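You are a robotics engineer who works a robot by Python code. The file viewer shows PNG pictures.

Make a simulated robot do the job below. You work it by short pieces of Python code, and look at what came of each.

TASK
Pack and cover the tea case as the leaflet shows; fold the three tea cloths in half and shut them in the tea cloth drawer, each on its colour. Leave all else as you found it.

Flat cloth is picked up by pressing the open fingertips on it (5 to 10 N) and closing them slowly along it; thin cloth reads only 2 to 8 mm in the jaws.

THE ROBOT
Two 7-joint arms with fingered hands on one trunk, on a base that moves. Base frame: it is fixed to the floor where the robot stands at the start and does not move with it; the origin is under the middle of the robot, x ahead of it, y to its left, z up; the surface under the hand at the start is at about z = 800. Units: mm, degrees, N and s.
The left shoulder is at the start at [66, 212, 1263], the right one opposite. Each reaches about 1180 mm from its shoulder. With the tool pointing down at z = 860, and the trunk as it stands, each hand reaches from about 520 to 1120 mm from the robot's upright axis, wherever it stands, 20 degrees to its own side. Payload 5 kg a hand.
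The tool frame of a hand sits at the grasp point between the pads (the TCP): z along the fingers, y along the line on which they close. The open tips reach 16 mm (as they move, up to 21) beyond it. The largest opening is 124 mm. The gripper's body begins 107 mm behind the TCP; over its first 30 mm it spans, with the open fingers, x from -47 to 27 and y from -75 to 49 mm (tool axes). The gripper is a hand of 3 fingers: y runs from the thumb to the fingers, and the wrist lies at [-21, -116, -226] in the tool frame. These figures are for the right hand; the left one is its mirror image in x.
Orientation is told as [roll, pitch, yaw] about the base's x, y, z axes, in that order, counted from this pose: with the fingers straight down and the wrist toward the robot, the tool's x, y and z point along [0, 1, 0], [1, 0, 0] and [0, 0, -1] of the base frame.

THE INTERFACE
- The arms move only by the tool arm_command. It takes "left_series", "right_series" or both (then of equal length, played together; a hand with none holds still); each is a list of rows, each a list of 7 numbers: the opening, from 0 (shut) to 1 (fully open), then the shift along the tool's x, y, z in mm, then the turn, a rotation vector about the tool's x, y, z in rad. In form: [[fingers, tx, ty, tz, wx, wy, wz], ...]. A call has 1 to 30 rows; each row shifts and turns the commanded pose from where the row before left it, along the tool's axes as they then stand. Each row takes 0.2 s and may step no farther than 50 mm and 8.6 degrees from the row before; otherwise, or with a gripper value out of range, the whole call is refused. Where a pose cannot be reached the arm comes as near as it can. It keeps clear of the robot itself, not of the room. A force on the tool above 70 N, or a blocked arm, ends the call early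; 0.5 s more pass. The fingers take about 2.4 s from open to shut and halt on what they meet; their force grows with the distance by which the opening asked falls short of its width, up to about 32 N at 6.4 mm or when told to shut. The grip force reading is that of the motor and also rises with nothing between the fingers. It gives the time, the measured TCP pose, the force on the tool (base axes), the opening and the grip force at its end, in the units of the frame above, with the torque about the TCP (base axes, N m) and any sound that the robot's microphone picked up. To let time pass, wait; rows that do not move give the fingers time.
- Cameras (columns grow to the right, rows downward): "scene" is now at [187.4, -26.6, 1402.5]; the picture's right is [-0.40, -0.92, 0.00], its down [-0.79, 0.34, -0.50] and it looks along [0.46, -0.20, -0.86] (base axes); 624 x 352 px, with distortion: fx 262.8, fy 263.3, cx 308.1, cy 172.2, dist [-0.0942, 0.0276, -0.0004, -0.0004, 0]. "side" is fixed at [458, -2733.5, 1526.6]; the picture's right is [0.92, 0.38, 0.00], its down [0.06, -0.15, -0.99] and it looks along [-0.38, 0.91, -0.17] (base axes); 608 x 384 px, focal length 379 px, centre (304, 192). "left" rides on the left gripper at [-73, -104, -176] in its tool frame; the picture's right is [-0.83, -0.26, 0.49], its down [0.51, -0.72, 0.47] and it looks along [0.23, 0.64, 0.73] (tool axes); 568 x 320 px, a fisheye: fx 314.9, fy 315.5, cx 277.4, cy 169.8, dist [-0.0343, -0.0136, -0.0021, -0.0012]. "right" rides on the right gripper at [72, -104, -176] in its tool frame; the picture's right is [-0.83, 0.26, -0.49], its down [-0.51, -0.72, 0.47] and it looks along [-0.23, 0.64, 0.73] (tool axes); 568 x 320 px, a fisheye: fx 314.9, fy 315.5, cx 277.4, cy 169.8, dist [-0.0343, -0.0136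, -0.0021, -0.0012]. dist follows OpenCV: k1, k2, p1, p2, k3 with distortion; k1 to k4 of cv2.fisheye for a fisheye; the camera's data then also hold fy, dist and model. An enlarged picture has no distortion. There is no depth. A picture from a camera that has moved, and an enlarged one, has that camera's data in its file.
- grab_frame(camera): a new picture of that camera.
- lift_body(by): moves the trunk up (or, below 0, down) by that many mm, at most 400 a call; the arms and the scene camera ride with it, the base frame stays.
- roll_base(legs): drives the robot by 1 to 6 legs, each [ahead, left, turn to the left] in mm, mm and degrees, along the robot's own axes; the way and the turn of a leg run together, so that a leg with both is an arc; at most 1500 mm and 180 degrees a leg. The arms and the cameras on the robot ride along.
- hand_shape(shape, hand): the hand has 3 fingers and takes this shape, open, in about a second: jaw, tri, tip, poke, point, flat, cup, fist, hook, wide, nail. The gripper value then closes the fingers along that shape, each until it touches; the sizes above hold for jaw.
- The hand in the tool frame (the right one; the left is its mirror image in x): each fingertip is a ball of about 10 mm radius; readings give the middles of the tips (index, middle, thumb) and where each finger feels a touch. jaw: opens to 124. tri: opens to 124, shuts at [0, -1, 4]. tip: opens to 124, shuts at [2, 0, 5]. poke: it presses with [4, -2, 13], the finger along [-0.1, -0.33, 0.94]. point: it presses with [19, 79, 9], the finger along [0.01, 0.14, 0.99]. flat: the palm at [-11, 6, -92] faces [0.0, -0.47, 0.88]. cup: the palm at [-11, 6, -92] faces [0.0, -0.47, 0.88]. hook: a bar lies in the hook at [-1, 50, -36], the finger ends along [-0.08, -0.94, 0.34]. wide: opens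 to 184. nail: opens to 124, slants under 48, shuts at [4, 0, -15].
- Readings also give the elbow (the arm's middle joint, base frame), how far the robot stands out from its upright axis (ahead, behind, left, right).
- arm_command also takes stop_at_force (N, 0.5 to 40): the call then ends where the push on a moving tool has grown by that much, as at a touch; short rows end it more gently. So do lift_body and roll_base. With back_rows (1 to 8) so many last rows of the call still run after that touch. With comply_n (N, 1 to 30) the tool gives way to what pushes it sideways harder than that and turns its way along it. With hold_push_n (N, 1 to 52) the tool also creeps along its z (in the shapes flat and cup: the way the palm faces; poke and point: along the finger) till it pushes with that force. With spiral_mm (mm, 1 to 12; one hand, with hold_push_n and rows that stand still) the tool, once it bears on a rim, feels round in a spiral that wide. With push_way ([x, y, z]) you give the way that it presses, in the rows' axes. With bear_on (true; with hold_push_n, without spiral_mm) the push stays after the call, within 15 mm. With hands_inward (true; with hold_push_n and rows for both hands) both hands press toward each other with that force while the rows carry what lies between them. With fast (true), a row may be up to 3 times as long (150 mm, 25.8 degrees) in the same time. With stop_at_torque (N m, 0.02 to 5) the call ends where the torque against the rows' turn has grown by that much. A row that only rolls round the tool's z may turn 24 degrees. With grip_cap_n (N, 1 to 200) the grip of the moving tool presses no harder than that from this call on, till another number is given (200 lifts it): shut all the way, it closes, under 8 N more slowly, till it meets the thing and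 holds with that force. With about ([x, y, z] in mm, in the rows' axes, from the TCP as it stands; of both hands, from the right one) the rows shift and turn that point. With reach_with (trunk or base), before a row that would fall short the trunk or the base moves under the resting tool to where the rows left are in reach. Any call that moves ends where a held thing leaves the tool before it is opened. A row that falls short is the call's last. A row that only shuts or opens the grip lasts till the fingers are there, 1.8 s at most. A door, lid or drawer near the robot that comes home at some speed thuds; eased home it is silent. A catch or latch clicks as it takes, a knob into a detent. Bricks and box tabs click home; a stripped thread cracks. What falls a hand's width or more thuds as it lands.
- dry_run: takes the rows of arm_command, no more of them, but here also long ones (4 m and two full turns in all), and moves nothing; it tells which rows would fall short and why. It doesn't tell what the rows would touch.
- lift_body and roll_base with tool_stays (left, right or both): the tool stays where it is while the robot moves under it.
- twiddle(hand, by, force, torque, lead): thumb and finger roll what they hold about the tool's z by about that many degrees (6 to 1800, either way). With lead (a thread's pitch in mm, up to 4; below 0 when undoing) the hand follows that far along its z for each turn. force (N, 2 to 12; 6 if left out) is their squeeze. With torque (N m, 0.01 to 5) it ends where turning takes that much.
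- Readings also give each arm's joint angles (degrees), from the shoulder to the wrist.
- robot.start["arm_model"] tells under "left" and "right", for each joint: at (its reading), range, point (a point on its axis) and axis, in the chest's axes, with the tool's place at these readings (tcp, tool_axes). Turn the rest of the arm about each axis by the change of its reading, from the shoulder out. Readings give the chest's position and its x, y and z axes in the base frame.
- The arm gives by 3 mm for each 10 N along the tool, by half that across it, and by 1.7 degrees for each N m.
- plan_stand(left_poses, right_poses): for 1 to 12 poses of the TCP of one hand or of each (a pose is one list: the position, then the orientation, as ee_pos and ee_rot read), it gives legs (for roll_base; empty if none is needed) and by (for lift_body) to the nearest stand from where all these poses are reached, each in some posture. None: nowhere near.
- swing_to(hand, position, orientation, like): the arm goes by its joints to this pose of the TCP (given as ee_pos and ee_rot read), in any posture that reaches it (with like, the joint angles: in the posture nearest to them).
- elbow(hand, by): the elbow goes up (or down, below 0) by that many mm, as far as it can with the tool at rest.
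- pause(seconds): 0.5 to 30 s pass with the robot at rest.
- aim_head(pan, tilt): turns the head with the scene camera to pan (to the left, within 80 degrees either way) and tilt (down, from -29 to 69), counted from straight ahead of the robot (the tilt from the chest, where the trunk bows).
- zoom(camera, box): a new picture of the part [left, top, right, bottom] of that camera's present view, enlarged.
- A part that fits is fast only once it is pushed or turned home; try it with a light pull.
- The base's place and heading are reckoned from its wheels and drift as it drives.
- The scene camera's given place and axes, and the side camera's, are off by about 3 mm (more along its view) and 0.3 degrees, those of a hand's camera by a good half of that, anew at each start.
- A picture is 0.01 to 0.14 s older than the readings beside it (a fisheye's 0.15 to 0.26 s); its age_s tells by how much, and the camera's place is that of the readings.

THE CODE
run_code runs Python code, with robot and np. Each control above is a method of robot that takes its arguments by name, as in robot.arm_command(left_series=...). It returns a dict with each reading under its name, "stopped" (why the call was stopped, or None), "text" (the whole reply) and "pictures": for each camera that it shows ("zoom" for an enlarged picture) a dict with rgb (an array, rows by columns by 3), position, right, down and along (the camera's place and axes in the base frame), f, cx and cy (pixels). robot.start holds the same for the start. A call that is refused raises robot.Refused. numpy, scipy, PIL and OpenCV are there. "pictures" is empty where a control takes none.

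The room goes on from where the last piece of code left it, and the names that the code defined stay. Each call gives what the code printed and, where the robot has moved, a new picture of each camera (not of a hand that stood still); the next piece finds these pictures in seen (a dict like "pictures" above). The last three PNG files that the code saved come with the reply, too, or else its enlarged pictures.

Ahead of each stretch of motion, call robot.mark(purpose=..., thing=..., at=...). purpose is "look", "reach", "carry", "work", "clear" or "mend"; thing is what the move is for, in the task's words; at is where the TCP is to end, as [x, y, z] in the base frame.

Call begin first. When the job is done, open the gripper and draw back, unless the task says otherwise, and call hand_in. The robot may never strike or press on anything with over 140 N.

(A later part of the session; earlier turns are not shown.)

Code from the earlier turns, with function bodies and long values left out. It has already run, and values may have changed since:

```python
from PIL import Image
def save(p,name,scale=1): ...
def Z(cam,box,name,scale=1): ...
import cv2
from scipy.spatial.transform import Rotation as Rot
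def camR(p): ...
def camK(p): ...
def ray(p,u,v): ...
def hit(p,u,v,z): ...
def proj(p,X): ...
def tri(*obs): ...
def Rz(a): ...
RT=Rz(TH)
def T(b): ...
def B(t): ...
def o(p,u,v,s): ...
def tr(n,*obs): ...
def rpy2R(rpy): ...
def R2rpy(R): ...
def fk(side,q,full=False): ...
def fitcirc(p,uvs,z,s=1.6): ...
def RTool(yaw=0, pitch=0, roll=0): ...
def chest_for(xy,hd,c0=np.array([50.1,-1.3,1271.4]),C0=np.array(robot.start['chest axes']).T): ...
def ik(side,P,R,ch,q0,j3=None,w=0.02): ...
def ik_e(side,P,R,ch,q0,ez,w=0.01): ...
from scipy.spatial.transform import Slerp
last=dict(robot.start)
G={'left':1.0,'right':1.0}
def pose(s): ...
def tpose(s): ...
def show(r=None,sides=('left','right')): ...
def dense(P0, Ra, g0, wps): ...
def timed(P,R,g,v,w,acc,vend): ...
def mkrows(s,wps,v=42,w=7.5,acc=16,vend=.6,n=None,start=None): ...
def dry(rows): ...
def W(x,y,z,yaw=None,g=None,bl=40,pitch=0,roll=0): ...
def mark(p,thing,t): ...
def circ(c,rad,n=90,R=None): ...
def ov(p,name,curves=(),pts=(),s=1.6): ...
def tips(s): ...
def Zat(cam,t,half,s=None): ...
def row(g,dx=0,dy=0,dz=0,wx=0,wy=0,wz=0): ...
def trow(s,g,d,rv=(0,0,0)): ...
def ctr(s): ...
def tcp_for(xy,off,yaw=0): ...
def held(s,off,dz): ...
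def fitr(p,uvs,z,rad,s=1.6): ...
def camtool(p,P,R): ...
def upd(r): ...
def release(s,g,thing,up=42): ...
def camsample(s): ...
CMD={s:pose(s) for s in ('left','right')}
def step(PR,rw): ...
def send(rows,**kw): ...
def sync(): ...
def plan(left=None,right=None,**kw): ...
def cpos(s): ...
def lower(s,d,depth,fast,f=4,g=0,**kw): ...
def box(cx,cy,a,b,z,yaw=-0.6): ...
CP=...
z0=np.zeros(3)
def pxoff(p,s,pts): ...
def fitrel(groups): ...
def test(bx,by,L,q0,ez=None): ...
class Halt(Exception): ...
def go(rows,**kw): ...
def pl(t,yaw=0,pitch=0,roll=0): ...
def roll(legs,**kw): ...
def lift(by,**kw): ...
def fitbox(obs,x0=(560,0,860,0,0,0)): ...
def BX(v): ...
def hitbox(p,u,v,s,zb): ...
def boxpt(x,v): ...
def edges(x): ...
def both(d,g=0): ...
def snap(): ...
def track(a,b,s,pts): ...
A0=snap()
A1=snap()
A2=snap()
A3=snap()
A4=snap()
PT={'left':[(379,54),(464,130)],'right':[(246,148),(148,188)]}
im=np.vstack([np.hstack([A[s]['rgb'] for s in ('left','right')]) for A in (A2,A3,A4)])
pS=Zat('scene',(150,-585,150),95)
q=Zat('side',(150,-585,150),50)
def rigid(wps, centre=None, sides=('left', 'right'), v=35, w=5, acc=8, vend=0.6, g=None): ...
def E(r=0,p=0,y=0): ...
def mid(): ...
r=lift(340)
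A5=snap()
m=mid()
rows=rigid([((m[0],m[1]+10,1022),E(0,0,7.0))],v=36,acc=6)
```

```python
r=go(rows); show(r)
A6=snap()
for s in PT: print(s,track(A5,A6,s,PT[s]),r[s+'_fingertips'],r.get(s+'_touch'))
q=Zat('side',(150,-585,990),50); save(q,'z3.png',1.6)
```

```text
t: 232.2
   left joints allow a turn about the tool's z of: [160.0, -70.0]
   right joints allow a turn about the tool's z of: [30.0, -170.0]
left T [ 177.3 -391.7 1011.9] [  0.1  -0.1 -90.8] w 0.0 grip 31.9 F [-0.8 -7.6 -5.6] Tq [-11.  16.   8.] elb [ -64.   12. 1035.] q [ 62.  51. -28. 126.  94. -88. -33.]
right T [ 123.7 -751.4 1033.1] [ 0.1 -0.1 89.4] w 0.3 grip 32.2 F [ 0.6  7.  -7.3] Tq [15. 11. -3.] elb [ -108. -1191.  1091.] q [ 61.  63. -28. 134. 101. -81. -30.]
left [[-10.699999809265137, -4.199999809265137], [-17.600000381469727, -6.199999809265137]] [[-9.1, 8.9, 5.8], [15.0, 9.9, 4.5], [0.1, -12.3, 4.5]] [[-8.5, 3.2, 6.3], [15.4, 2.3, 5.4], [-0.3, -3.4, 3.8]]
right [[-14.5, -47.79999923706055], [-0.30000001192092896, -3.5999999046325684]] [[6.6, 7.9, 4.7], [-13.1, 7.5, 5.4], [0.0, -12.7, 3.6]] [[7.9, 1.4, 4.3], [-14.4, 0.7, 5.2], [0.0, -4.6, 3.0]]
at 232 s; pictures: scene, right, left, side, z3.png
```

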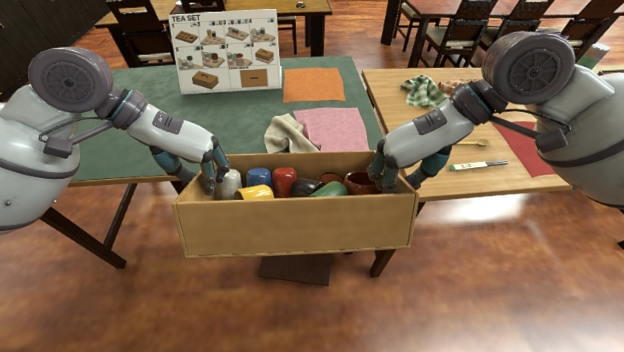

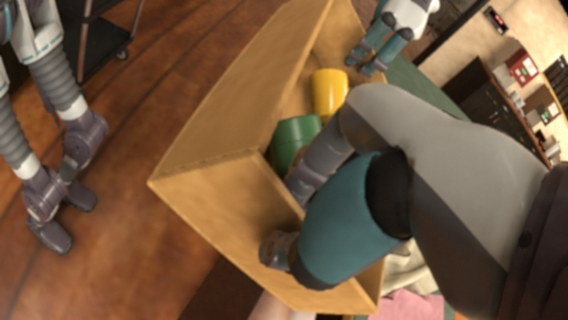

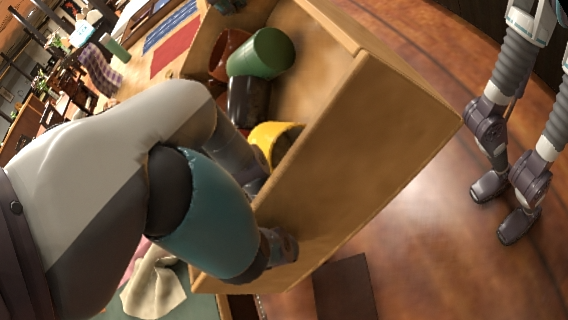

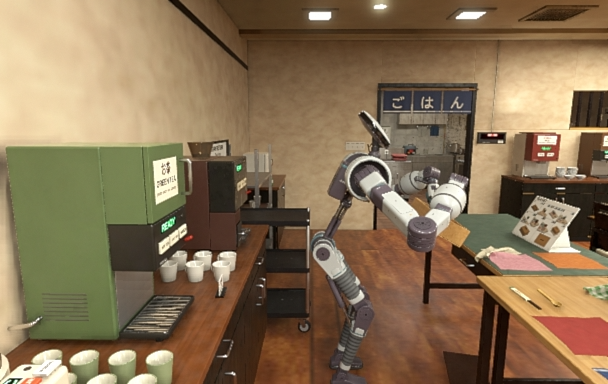

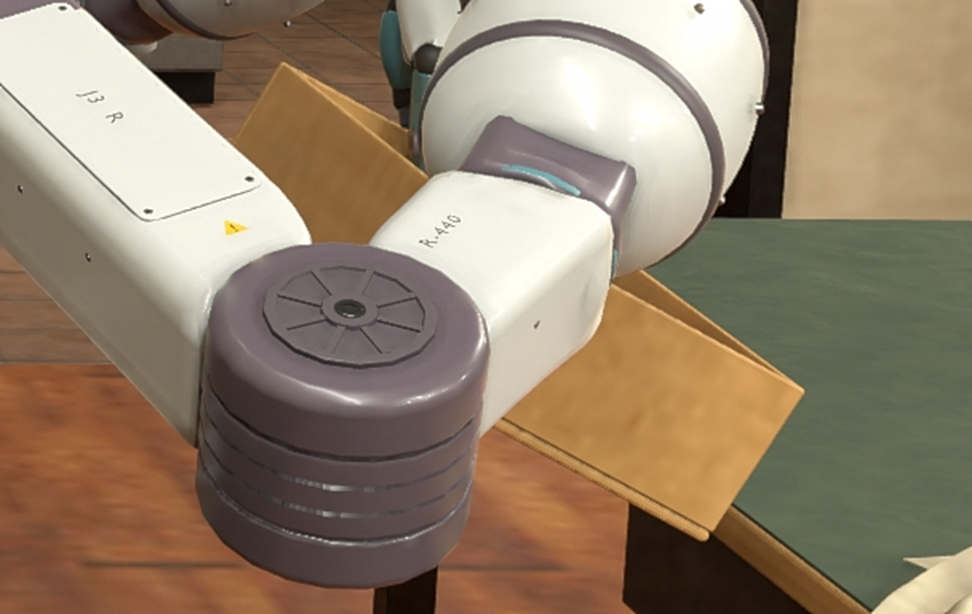

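```python
def leg(tx,ty,hd=0):
    x,y,h=last['robot x, y, heading']; d=Rz(np.radians(h)).T@(B([tx,ty,0])-[x,y,0]); return [float(d[0]),float(d[1]),float(hd+21.15-h)]
l=leg(20,130); l[2]=0; print(l)
r=roll([l]); show(r)
A7=snap()
for s in PT: print(s,r[s+'_fingertips'],r.get(s+'_touch'))
pS=Zat('scene',(*mid()[:2],990),150); save(pS,'z2.png',1.8)
q=Zat('side',(*mid()[:2],950),50); save(q,'z3.png',1.6)
```

```text
[366.91747207292417, 689.7227118479661, 0]
base T [ 19.5 122.1] heading 1.85 [601.0, 260.0, 670.0, 724.0]
   t: 238.6
left T [ 536.3  305.4 1011.7] [  0.1  -0.2 -89.7] w 0.0 grip 32.5 F [ 0.  -6.9 -7.1] Tq [-12.  14.   6.] elb [ 284.  705. 1032.] q [ 62.  51. -28. 126.  94. -88. -33.]
right T [ 487.8  -52.6 1032.1] [ 0.2  0.  90.7] w 0.4 grip 32.0 F [ 1.2  8.1 -7.3] Tq [12. 16.  1.] elb [ 261. -496. 1092.] q [ 61.  63. -28. 134. 101. -81. -30.]
left [[-8.7, 8.8, 5.6], [15.0, 9.9, 4.5], [0.1, -12.3, 4.5]] [[-7.6, 3.5, 5.3], [15.0, 3.0, 5.6], [-0.2, -4.0, 4.1]]
right [[7.3, 7.5, 5.2], [-15.8, 8.6, 4.2], [0.0, -12.7, 3.6]] [[7.8, 2.2, 4.8], [-16.2, 0.7, 4.7], [-0.2, -5.2, 3.0]]
at 239 s; pictures: scene, right, left, side, z2.png, z3.png
```

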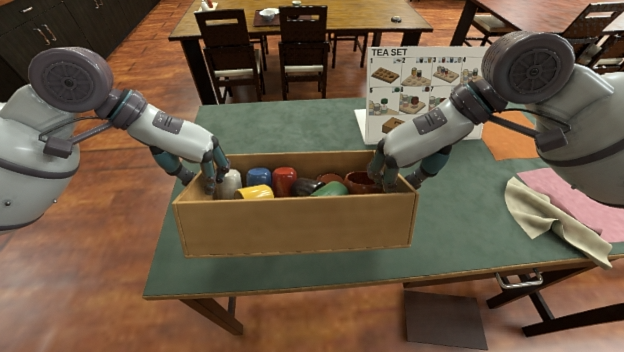

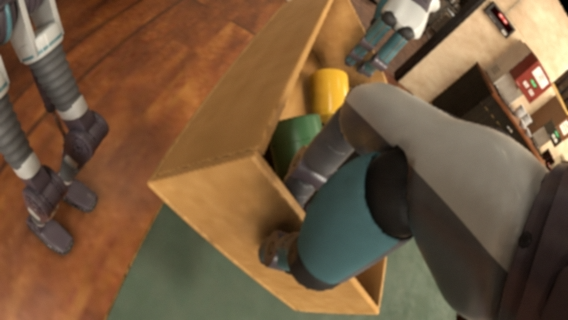

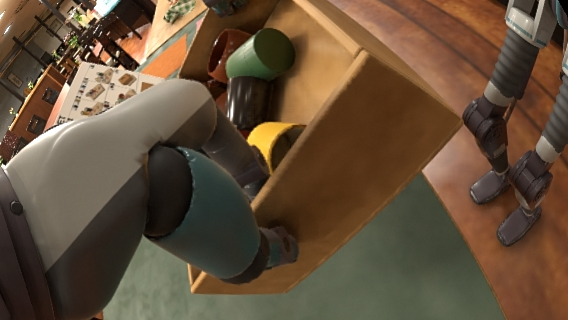

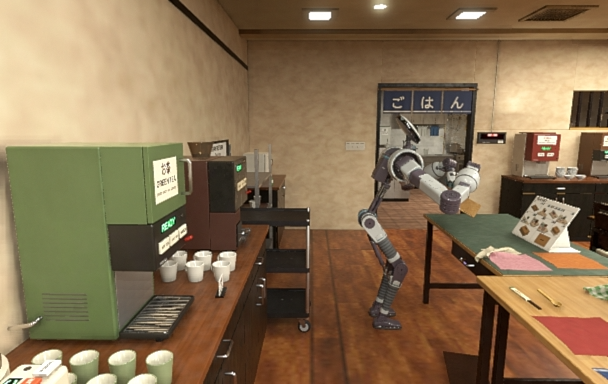

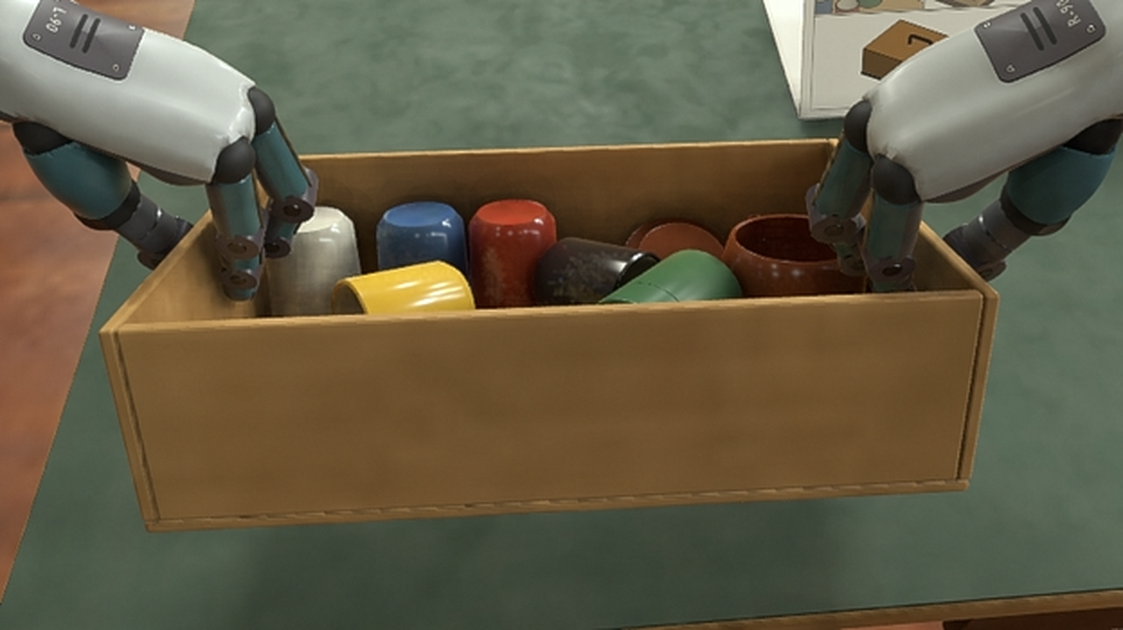

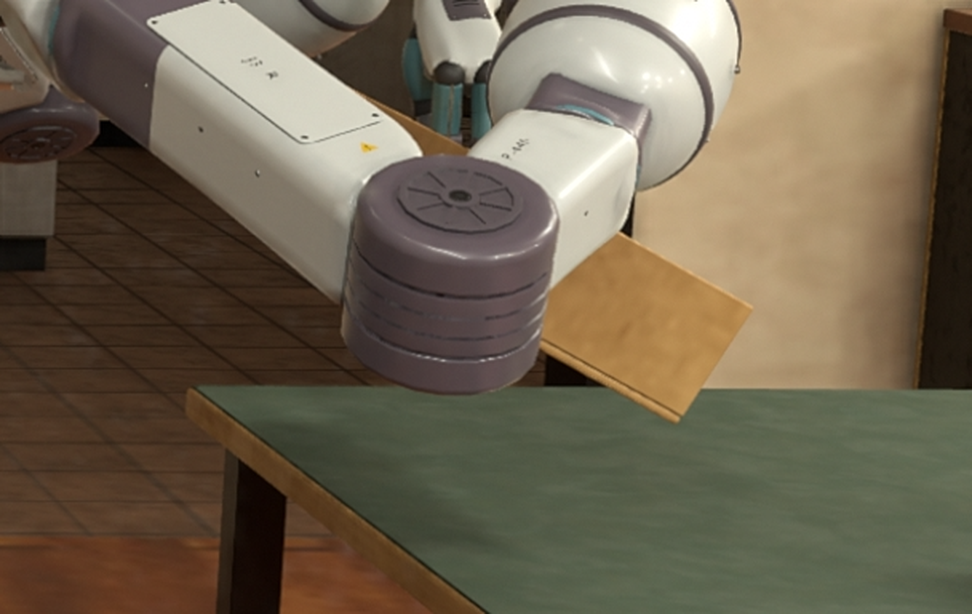

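```python
S4=seen['scene']
print('table FL',T(hit(S4,143.5,295.5,800)),'BL',T(hit(S4,199,106,800)),'front',T(hit(*o(pS,1123,590,1.8),800)),'leaflet',T(hit(*o(pS,801,119,1.8),802)))
obs=[('tFL',pS,99,332,1.8,z0),('tFR',pS,1000,293,1.8,z0),('bFL',pS,147,533,1.8,z0),('bFR',pS,969,490,1.8,z0),('tBR',pS,838,138,1.8,z0)]
obs+=[('tFL',A7['left'],363,49,1,z0),('bFL',A7['left'],462,119,1,z0),('tBL',A7['left'],192,293,1,z0),('tFR',A7['right'],258,150,1,z0),('bFR',A7['right'],147,181,1,z0),('tBR',A7['right'],379,315,1,z0)]
xb=fitbox(obs,(480,125,950,0,32,1))
print({k:boxpt(xb,CP[k]).round(0).tolist() for k in CP if k[0]=='b'},mid())
```

```text
table FL [393.4 488.7 800. ] BL [1099.   503.8  800. ] front [ 403.4 -223.9  800. ] leaflet [ 841.4 -103.3  802. ]
centre, r,p,y [486.89, 128.87, 958.89, 1.34, 28.84, 1.15] res [0.8 2.6 1.4 2.  1.  1.5 1.9 1.8 2.  1.8 3.8]
{'bFL': [387.0, 309.0, 1017.0], 'bFR': [390.0, -56.0, 1009.0], 'bBL': [584.0, 313.0, 908.0], 'bBR': [587.0, -52.0, 901.0]} [ 512.   126.4 1021.9]
at 239 s; pictures: none, as the robot has not moved
```

```python
c=xb[:3]
rows=rigid([((795,212,950),E(-1.2,-8,0),30),((795,212,872),E(-1.2,-8,0))],centre=c,v=30,acc=6)
for k in range(4):
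    rows['left'][k][2]+=0.3; rows['right'][k][2]+=0.3
dry(rows)
r=go(rows); show(r)
r=send(both([(0,0,-4)]*3+[(0,0,-2)]*16),stop_at_force=3.5); show(r)
pS=Zat('scene',(820,212,880),100); save(pS,'z2.png',1.8)
q=Zat('side',(800,100,870),35); save(q,'z3.png',1.6)
```

```text
{'left': 19, 'right': 19} every row is in reach
left fingertips at the last pose, as now bent (base frame): [[635.0, 653.0, 921.0], [657.0, 661.0, 925.0], [635.0, 676.0, 923.0]]
right fingertips at the last pose, as now bent (base frame): [[711.0, 318.0, 944.0], [732.0, 327.0, 948.0], [725.0, 301.0, 947.0]]
   t: 243.6
   left joints allow a turn about the tool's z of: [110.0, -160.0]
   right joints allow a turn about the tool's z of: [130.0, -140.0]
left T [834.9 389.6 926.9] [  7.8  -1.4 -89.8] w 0.0 grip 32.3 F [-0.8 -0.4 -7.5] Tq [-8. 16.  3.] elb [ 405.  608. 1038.] q [ 77.  35. -34.  75.  85. -88. -70.]
right T [784.1  32.3 950.6] [-7.7  1.2 90.6] w 0.0 grip 31.8 F [ 0.8 -0.3 -7.1] Tq [13. 12. -7.] elb [ 436. -328. 1037.] q [ 78.  35. -43.  92.  81. -82. -50.]
STOPPED stopped in row 10 (right hand): the force on the tool changed by as much as was asked; the commanded pose now lies on the row's line, as far along as the tool got
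   t: 246.2
   left joints allow a turn about the tool's z of: [110.0, -220.0]
   right joints allow a turn about the tool's z of: [130.0, -140.0]
   stopped in row 10 (right hand): the force on the tool changed by as much as was asked; the commanded pose now lies on the row's line, as far along as the tool got
left T [837.  389.4 905.3] [  8.2  -1.4 -89.7] w 0.0 grip 32.1 F [-0.  -1.4 -6.2] Tq [-2.  7.  6.] elb [ 404.  603. 1029.] q [ 76.  35. -34.  75.  84. -87. -72.]
right T [785.   33.1 928.4] [-7.8  1.2 90.5] w 0.0 grip 32.6 F [-0.   0.2 -6.2] Tq [ 9.  4. -6.] elb [ 431. -328. 1027.] q [ 76.  35. -43.  92.  80. -81. -51.]
at 246 s; pictures: scene, right, left, side, z2.png, z3.png
```

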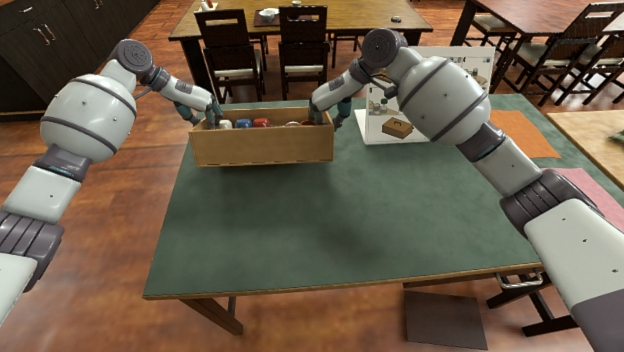

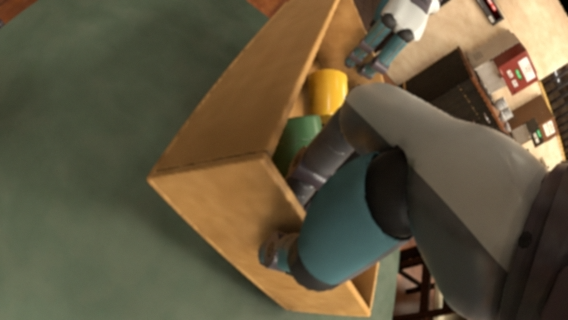

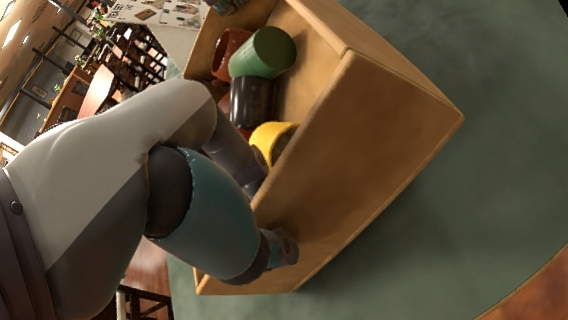

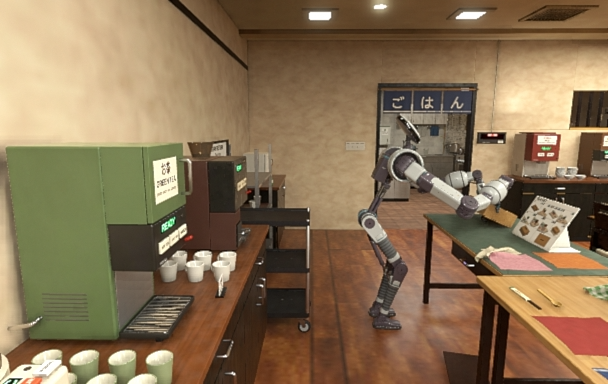

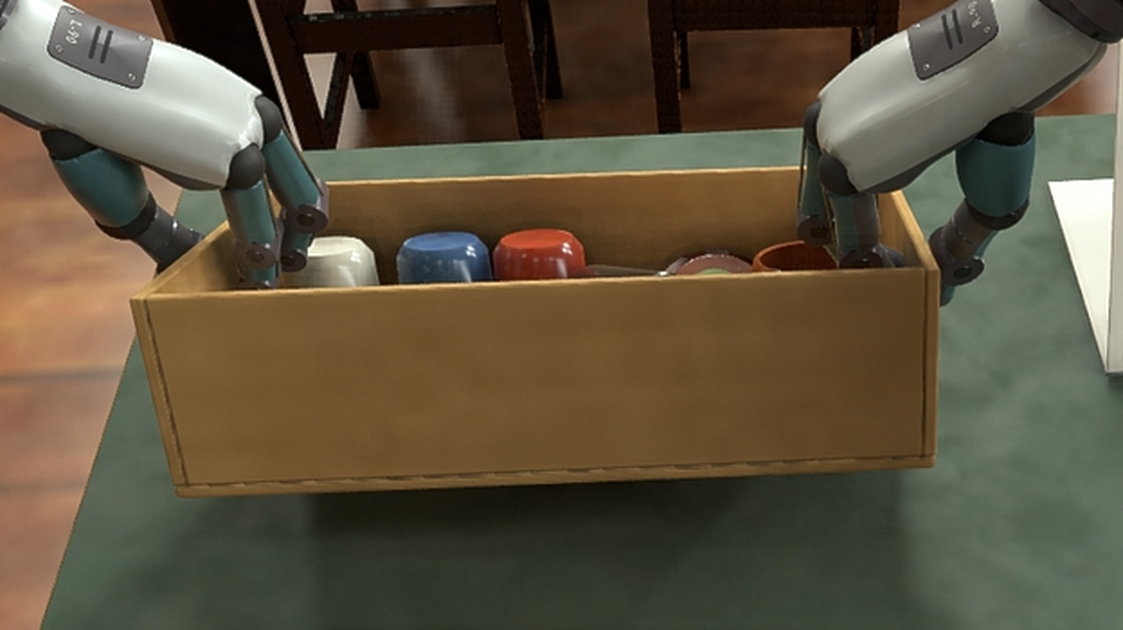

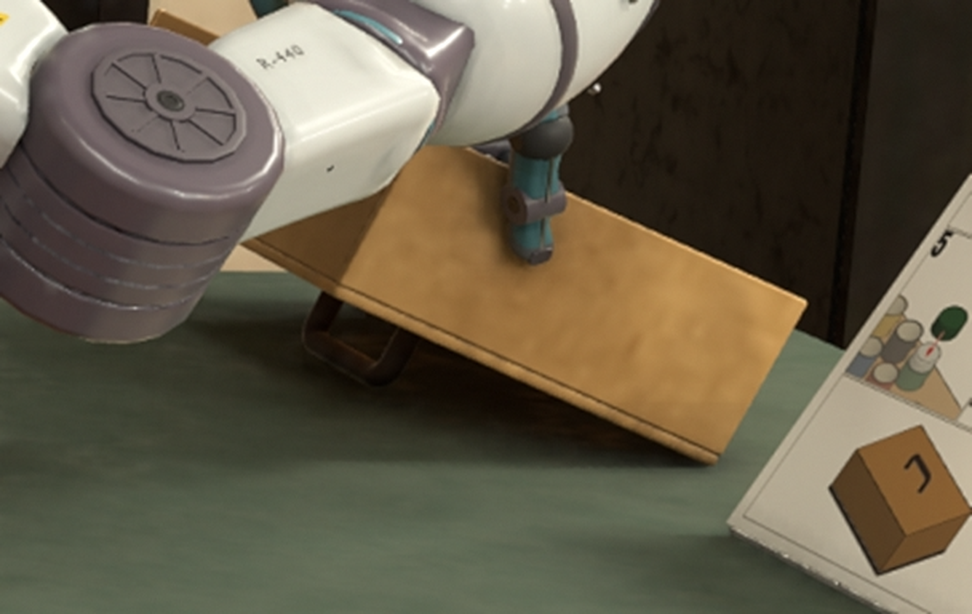

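```python
r=send(both([(-0.5,0,-2)]*4)); show(r)
if T(r['left_contact_force'])[2]+T(r['right_contact_force'])[2]<-4:
    r=send(both([(-0.5,0,-1.5)]*2)); show(r)
if T(r['left_contact_force'])[2]+T(r['right_contact_force'])[2]>-4:
    mark('clear','cover with the tea set in it',(835,390,1000))
    r=send({'left':[row(0.22)],'right':[row(0.22)]}); show(r)
    for s in PT: print(s,r[s+'_fingertips'],r.get(s+'_touch'))
q=Zat('side',(800,100,870),35); save(q,'z3.png',1.6)
```

```text
t: 247.3
   left joints allow a turn about the tool's z of: [110.0, -220.0]
   right joints allow a turn about the tool's z of: [180.0, -140.0]
left T [832.4 387.6 900.6] [  8.4  -1.4 -89.8] w 0.0 grip 32.3 F [-1.6 -2.5  0.1] Tq [-3. -7.  5.] elb [ 400.  606. 1026.] q [ 75.  35. -34.  75.  84. -86. -72.]
right T [779.5  31.9 922.1] [-8.2  1.2 90.5] w 0.3 grip 31.9 F [-1.7  1.5 -0.8] Tq [  8. -10.  -2.] elb [ 426. -329. 1023.] q [ 76.  35. -43.  92.  80. -80. -51.]
   t: 250.8
   left joints allow a turn about the tool's z of: [110.0, -220.0]
   right joints allow a turn about the tool's z of: [180.0, -140.0]
left T [834.5 388.9 900.4] [  7.9  -1.4 -89.8] w 27.2 grip 0.1 F [ 0.8 -0.8  0. ] Tq [ 3.  2. -2.] elb [ 398.  606. 1023.] q [ 75.  35. -34.  74.  84. -87. -72.]
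right T [781.1  32.  921.8] [-7.7  1.1 90.5] w 25.0 grip 0.0 F [-0.3 -0.7 -0.2] Tq [ 2. -1.  1.] elb [ 429. -326. 1023.] q [ 76.  35. -43.  92.  80. -81. -51.]
left [[-7.5, 23.3, 5.2], [15.6, 23.0, 5.4], [-0.4, -25.2, 2.9]] None
right [[8.7, 22.8, 5.0], [-15.8, 23.1, 4.1], [-0.9, -24.3, 4.5]] None
at 251 s; pictures: scene, right, left, side, z3.png
```

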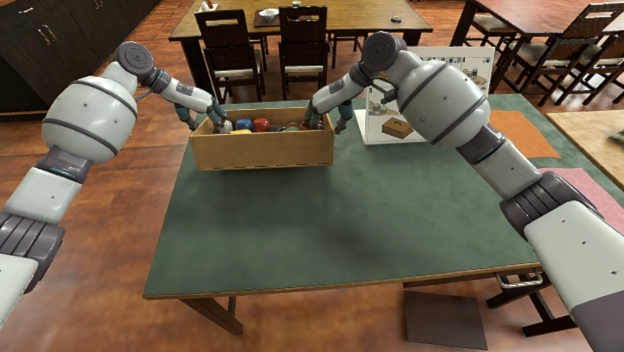

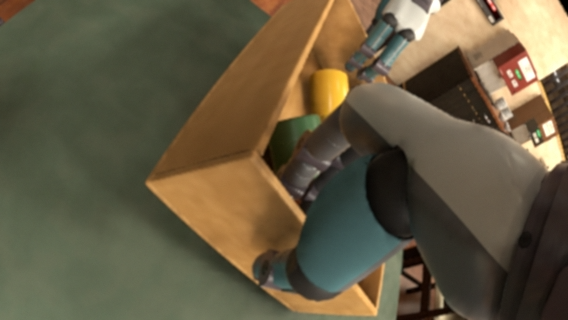

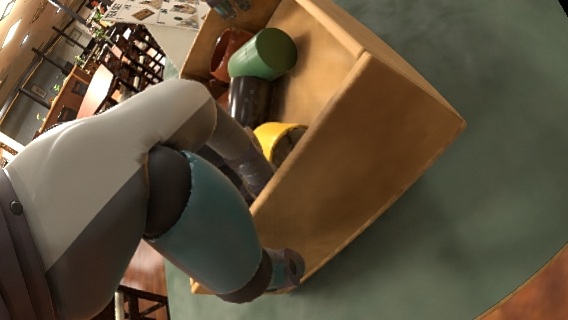

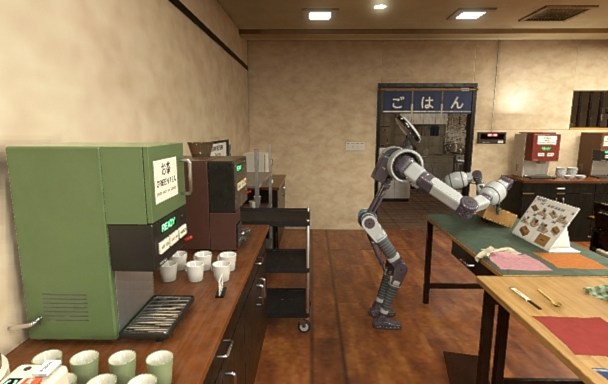

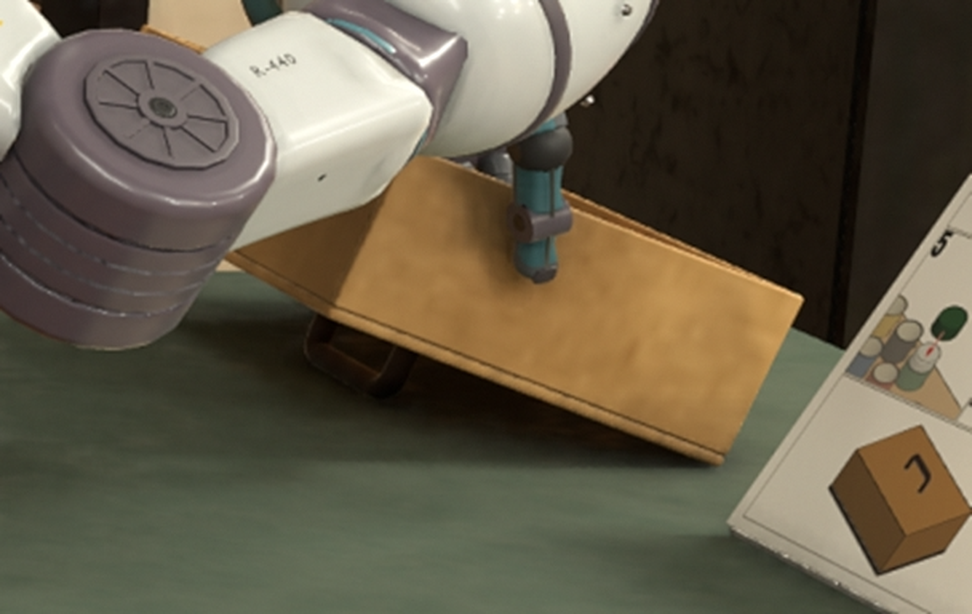

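```python
sync(); pl_,pr_=cpos('left'),cpos('right')
rows=plan(left=[W(pl_[0]-8,pl_[1],1045,-89,0.22)],right=[W(pr_[0]-8,pr_[1],1055,91,0.22)],v=30,vend=2)
r=go(rows); show(r)
bL=Zat('left',(860,200,880),150); save(bL,'z2.png',1.6)
bR=Zat('right',(860,200,880),150); save(bR,'z3.png',1.6)
```

```text
t: 252.6
   left joints allow a turn about the tool's z of: [110.0, -230.0]
   right joints allow a turn about the tool's z of: [220.0, -130.0]
left T [ 825.8  389.3 1041.1] [  0.1   0.1 -89.2] w 27.2 grip 0.2 F [-0.4 -0.1  0.2] Tq [-5.  4.  3.] elb [ 447.  595. 1094.] q [  87.   33.  -34.   73.   88. -101.  -61.]
right T [ 773.5   32.3 1053.4] [-0.2  0.1 91.1] w 25.0 grip 0.0 F [-0.6 -0.2  0.5] Tq [-2. -2. -2.] elb [ 474. -310. 1079.] q [ 86.  32. -40.  89.  89. -93. -44.]
at 253 s; pictures: scene, right, left, side, z2.png, z3.png
```

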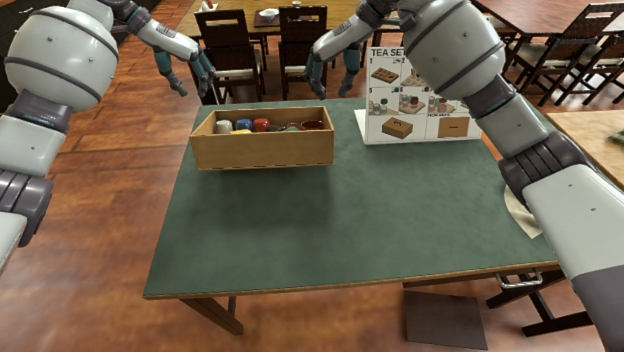

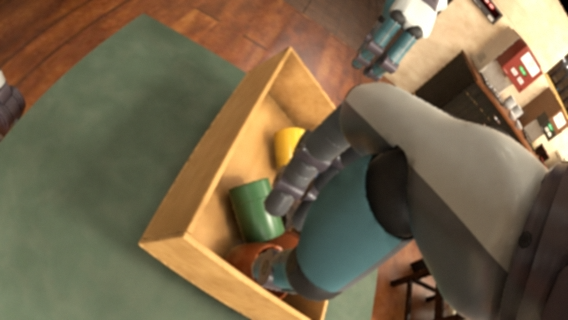

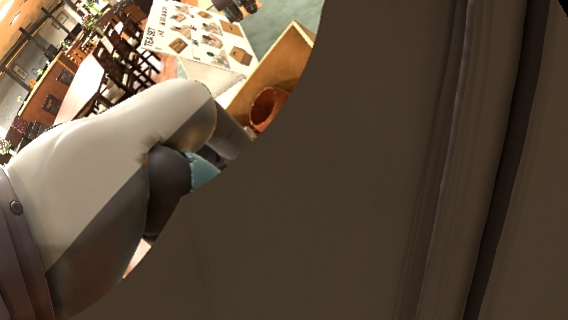

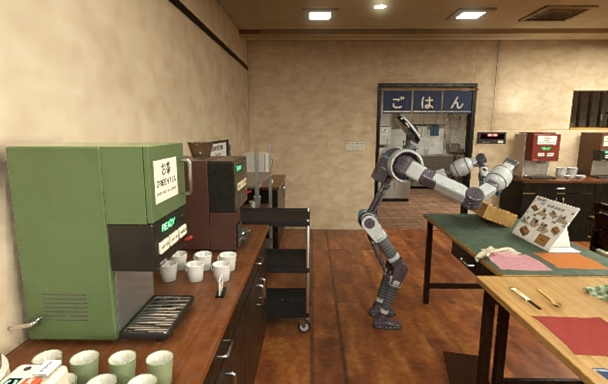

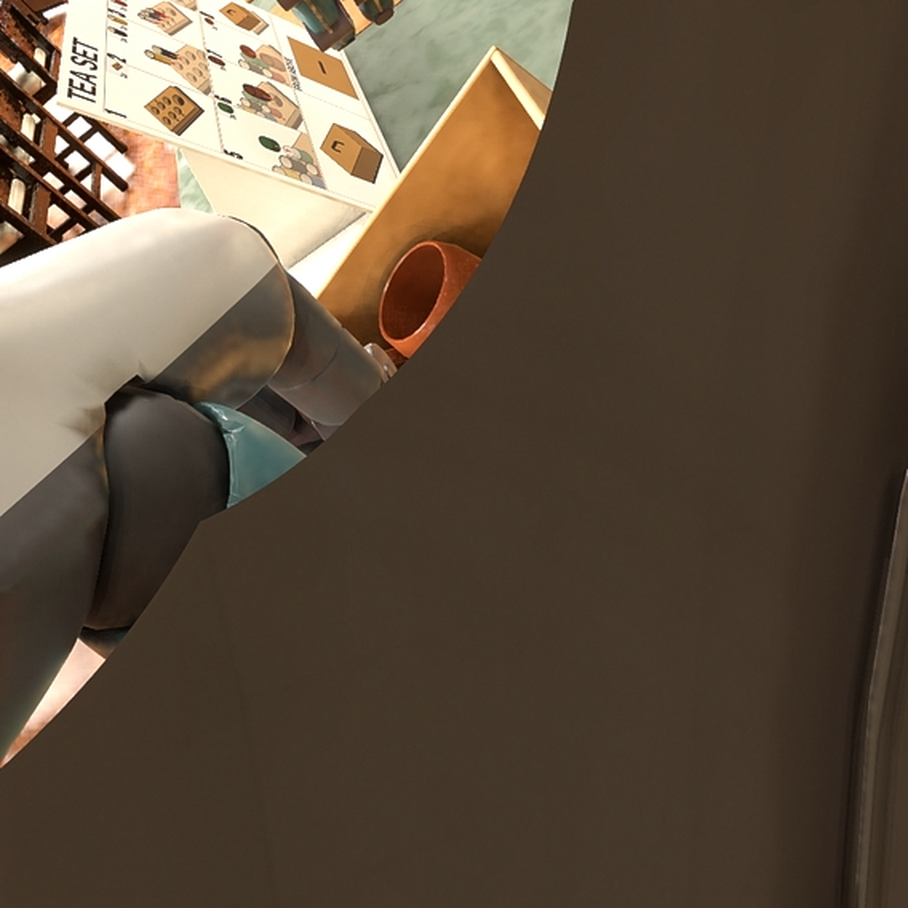

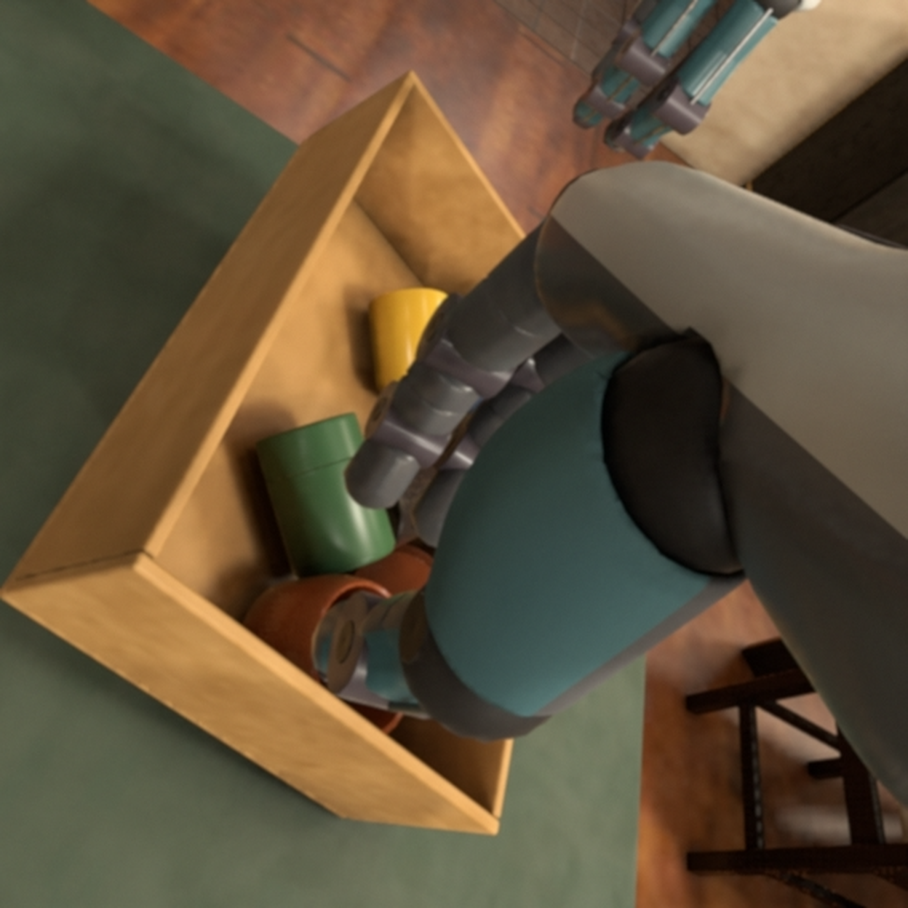

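```python
ps=robot.grab_frame(camera='scene')['pictures']['scene']; save(ps,'sc.png',1.8)
pd=robot.grab_frame(camera='side')['pictures']['side']; save(pd,'sd.png',1.8)
z=Z('side',[120,100,420,340],'sdz.png',1.8)
show()
```

```text
left T [ 825.8  389.3 1041.1] [  0.1   0.1 -89.2] w 27.2 grip 0.2 F [-0.4 -0.1  0.2] Tq [-5.  4.  3.] elb [ 447.  595. 1094.] q [  87.   33.  -34.   73.   88. -101.  -61.]
right T [ 773.5   32.3 1053.4] [-0.2  0.1 91.1] w 25.0 grip 0.0 F [-0.6 -0.2  0.5] Tq [-2. -2. -2.] elb [ 474. -310. 1079.] q [ 86.  32. -40.  89.  89. -93. -44.]
at 253 s; pictures: sc.png, sd.png, sdz.png
```

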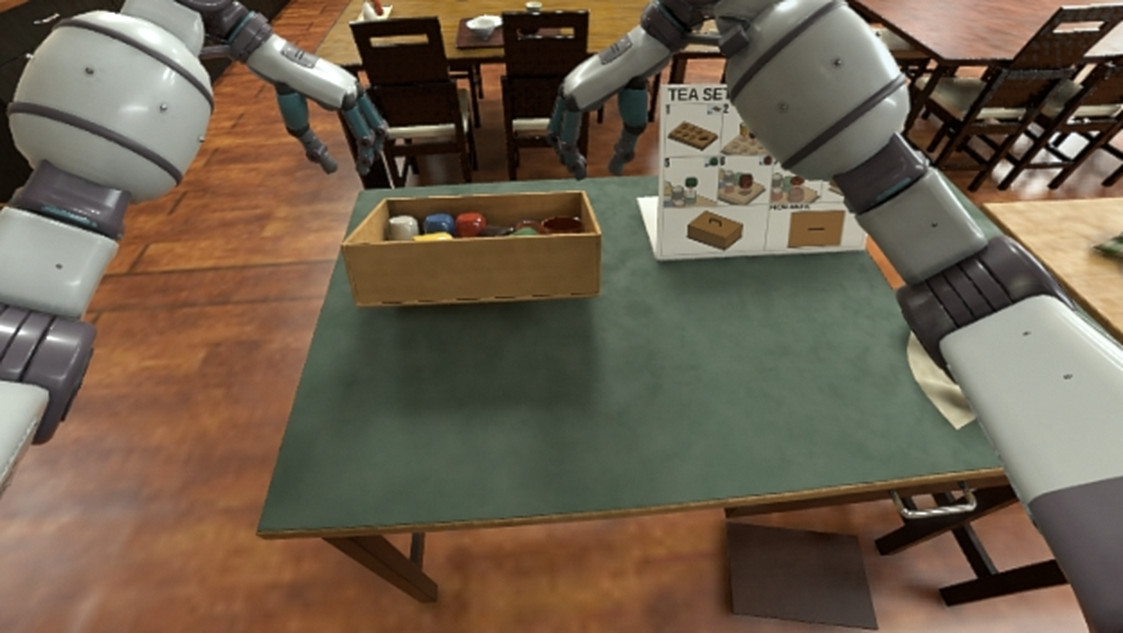

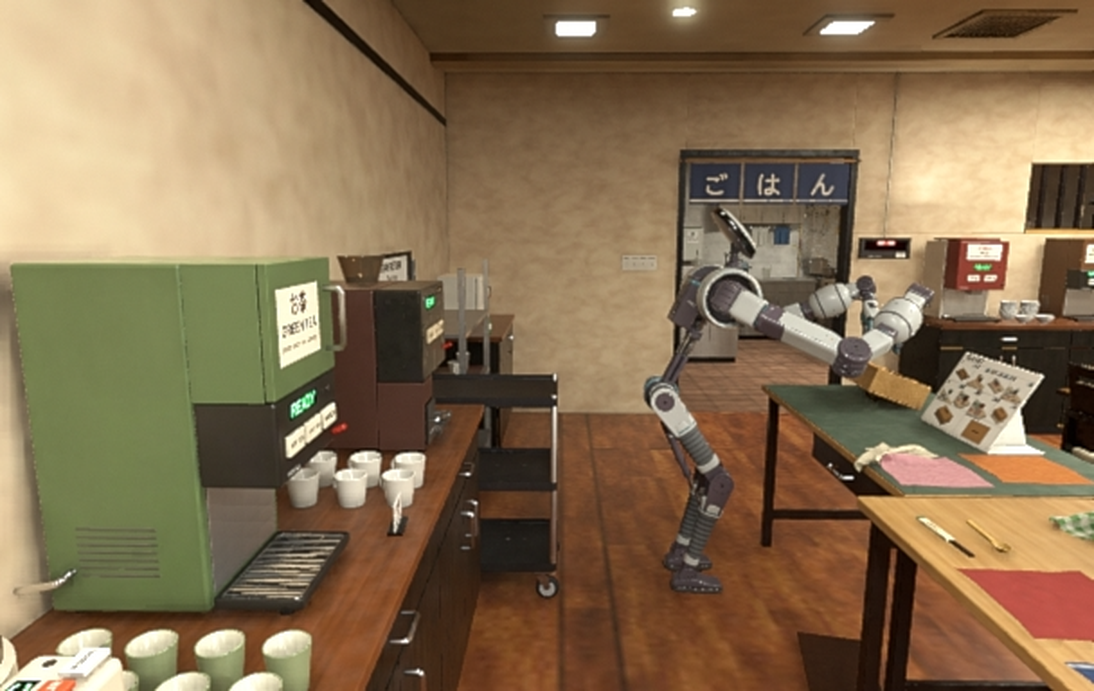

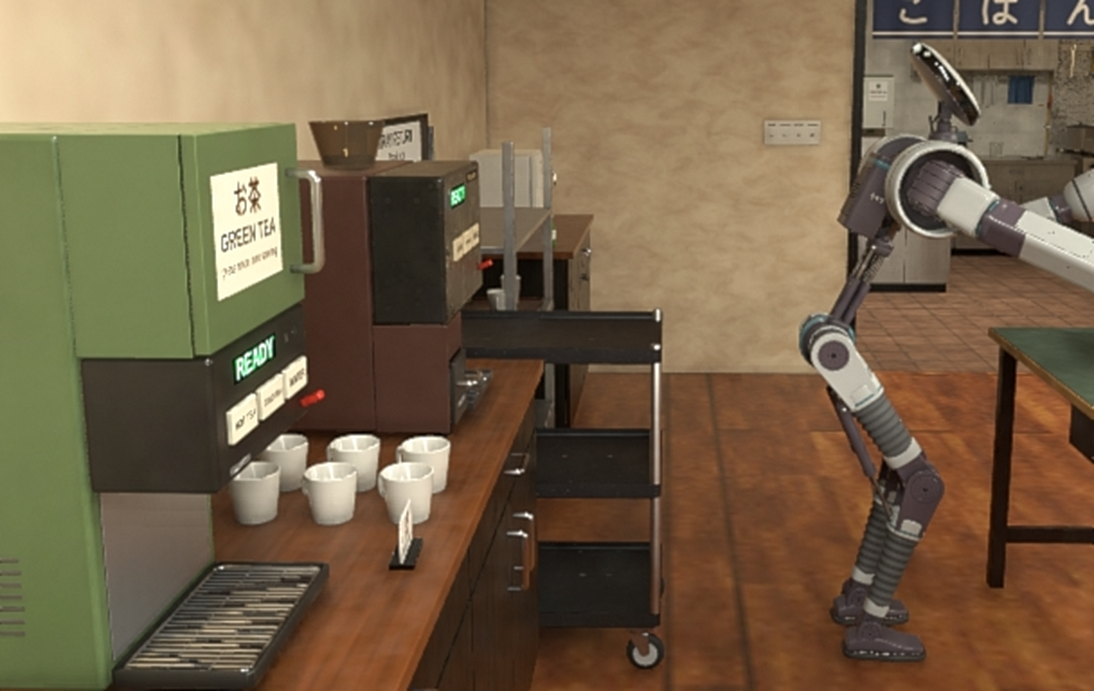

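```python
print([ (j['range']) for j in robot.start['arm_model']['left']['joints']] if 'joints' in robot.start['arm_model']['left'] else robot.start['arm_model']['left'])
def chestT(bx,by,hd,cx,cz,bow):
    b=np.radians(bow); C0=np.array([[np.cos(b),0,np.sin(b)],[0,1,0],[-np.sin(b),0,np.cos(b)]])
    return chest_for(B([bx,by,0])[:2],hd+21.15,c0=np.array([cx,0,cz],float),C0=C0)
def test2(ch,L,q0):
    q=np.array(q0,float)
    for s,p in L:
        R=RTool(p[3],p[4] if len(p)>4 else 0,p[5] if len(p)>5 else 0)
        q,e,pts=ik(s,B(p[:3]),R,ch,q)
        print(s,p,q.round(0),round(e,1),'elbow',T(pts[3]).round(0),'wrist',T(pts[5]).round(0))
print(last['chest axes'],last['chest position'])
ch=chestT(-176,-423,-12,140,868,49)
test2(ch,[('left',(330,-270,560,-12,0)),('left',(560,-466,120,-12,40)),('left',(535,-463,30,-12,45)),('left',(460,-445,185,-12,45)),('left',(320,-416,230,-12,0))],[60,30,-30,90,30,-30,0])
test2(ch,[('right',(230,-790,560,-12,0)),('right',(275,-632,300,-12,0)),('right',(275,-632,205,-12,0))],[60,30,-30,90,30,-30,0])
rows=plan(left=[W(700,385,1085,-55,.26,60),W(490,385,1000,0,.3)],right=[W(650,-40,1085,55,.35,60),W(505,-135,1000,0,.5)])
dry(rows)
```

```text
{'at': [63.64, 20.28, -39.2, 98.58, 16.61, -86.82, 39.73], 'range': [[-66.0, 170.0], [-23.0, 147.0], [-147.0, 147.0], [2.0, 144.0], [-164.0, 164.0], [-115.0, 115.0], [-172.0, 172.0]], 'point': [[20.0, 127.9, 0.0], [20.0, 211.7, 0.0], [140.6, 261.5, -59.8], [441.5, 356.3, -177.8], [532.0, 275.3, -97.2], [654.8, 83.7, 98.8], [703.4, 83.7, 73.0]], 'axis': [[0.0, -1.0, 0.0], [0.444, 0.0, 0.896], [-0.8405, -0.3467, 0.4164], [-0.0399, -0.7269, -0.6856], [-0.409, 0.6379, -0.6525], [-0.2988, -0.7693, -0.5648], [-0.8836, -0.0006, 0.4682]], 'slides': [False, False, False, False, False, False, False], 'tcp': [855.3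, 62.5, -56.4], 'tool_axes': [[-0.0006, 1.0, 0.0001], [0.9057, 0.0005, 0.4239], [0.4239, 0.0003, -0.9057]]}
[[0.8346, 0.3495, -0.4258], [-0.3863, 0.9224, -0.0001], [0.3927, 0.1646, 0.9048]] [17.5, 142.5, 1271.0]
left (330, -270, 560, -12, 0) [ 73.  85. -33. 144.  70. -71.  55.] 129.2 elbow [169. 206. 808.] wrist [ 363. -192.  794.]
left (560, -466, 120, -12, 40) [ 87.  24. -63.  69.  48. -77.  39.] 0.0 elbow [ 337. -146.  510.] wrist [ 619. -457.  367.]
left (535, -463, 30, -12, 45) [ 86.  17. -64.  52.  50. -71.  31.] 0.0 elbow [ 326. -202.  488.] wrist [ 615. -458.  271.]
left (460, -445, 185, -12, 45) [ 83.  33. -62.  90.  51. -87.  48.] 0.0 elbow [308. -73. 513.] wrist [ 540. -440.  426.]
left (320, -416, 230, -12, 0) [ 58.  48. -68. 129. -11. -77.  78.] 0.0 elbow [154.  64. 515.] wrist [ 211. -371.  456.]
right (230, -790, 560, -12, 0) [  51.   36.   14.  144.   56. -115.   29.] 114.3 elbow [ -87. -956.  474.] wrist [ 209. -871.  793.]
right (275, -632, 300, -12, 0) [ 28.  24. -27. 138. -12. -77.  36.] 0.0 elbow [-236. -807.  427.] wrist [ 157. -629.  525.]
right (275, -632, 205, -12, 0) [ 26.  23. -28. 126. -15. -65.  40.] 0.0 elbow [-251. -801.  431.] wrist [ 157. -629.  430.]
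{'left': 15, 'right': 15} left hand would fall short: row 12, 13, 14, 15 (row 12: joint 4 at its end (1 is at the shoulder); short by 7.0 mm and 1.0 degrees; the last pose is in reach with the trunk moved by 100.0 mm; with reach_with the robot looks for a place from which the rows are in reach)
right hand would fall short: row 12, 13, 14, 15 (row 12: joint 4 at its end (1 is at the shoulder); short by 17.0 mm and 5.0 degrees; the last pose is in reach with the trunk moved by 100.0 mm; with reach_with the robot looks for a place from which the rows are in reach)
left fingertips at the last pose, as now bent (base frame): [[341.0, 537.0, 990.0], [332.0, 559.0, 990.0], [293.0, 527.0, 992.0]]
right fingertips at the last pose, as now bent (base frame): [[539.0, 72.0, 993.0], [548.0, 50.0, 994.0], [497.0, 47.0, 994.0]]
at 253 s; pictures: scene, side
```

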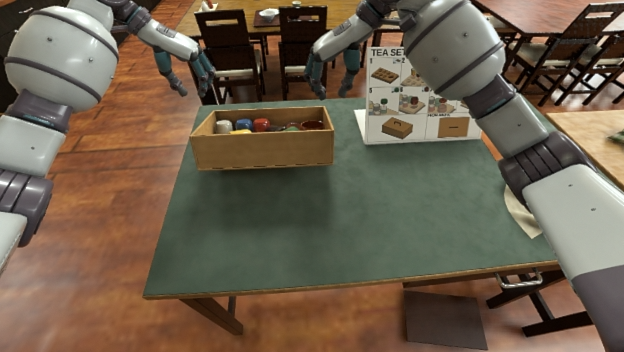

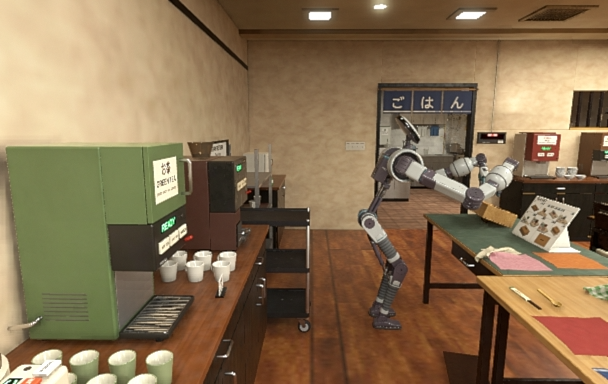

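```python
assert np.linalg.norm(last['left_contact_force'])<1.5 and np.linalg.norm(last['right_contact_force'])<1.5
mark('mend','fallen tray',(591,-354,1041))
r=roll([leg(-253,-448,-12)])
show(r)
def RF(f,l):
    x,y,h=last['robot x, y, heading']; return T(np.array([x,y,0])+Rz(np.radians(h))@np.array([f,l,0.]))[:2]
rows=plan(left=[W(*RF(620,230),1000,-50,.28,80),W(*RF(505,215),850,-12,.3,80),W(*RF(505,200),680,-12,.3)],right=[W(*RF(620,-160),1000,25,.35,80),W(*RF(505,-200),850,-12,.5,80),W(*RF(505,-200),680,-12,.55)])
dry(rows); print(RF(505,215),RF(505,-200))
```

```text
base T [-312.2 -410.9] heading -11.35 [893.0, 260.0, 550.0, 546.0]
   t: 258.4
left T [ 530.9 -332.5 1041.4] [   0.1   -0.1 -102.1] w 27.2 grip 0.1 F [-0.2 -0.3  1.1] Tq [-3.  2. -1.] elb [ 209.  -49. 1095.] q [  87.   33.  -34.   73.   88. -101.  -61.]
right T [ 401.4 -668.3 1053.2] [-0.3  0.3 78.3] w 25.0 grip 0.1 F [-0.3  0.2 -0.3] Tq [ 0.  1. -1.] elb [  27. -937. 1078.] q [ 86.  32. -40.  89.  89. -93. -44.]
{'left': 19, 'right': 19} every row is in reach
left fingertips at the last pose, as now bent (base frame): [[344.0, -217.0, 674.0], [340.0, -193.0, 674.0], [295.0, -216.0, 676.0]]
right fingertips at the last pose, as now bent (base frame): [[409.0, -594.0, 674.0], [413.0, -618.0, 675.0], [363.0, -610.0, 676.0]]
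[ 225.2 -299.5] [ 143.6 -706.4]
at 258 s; pictures: scene, right, left, side
```

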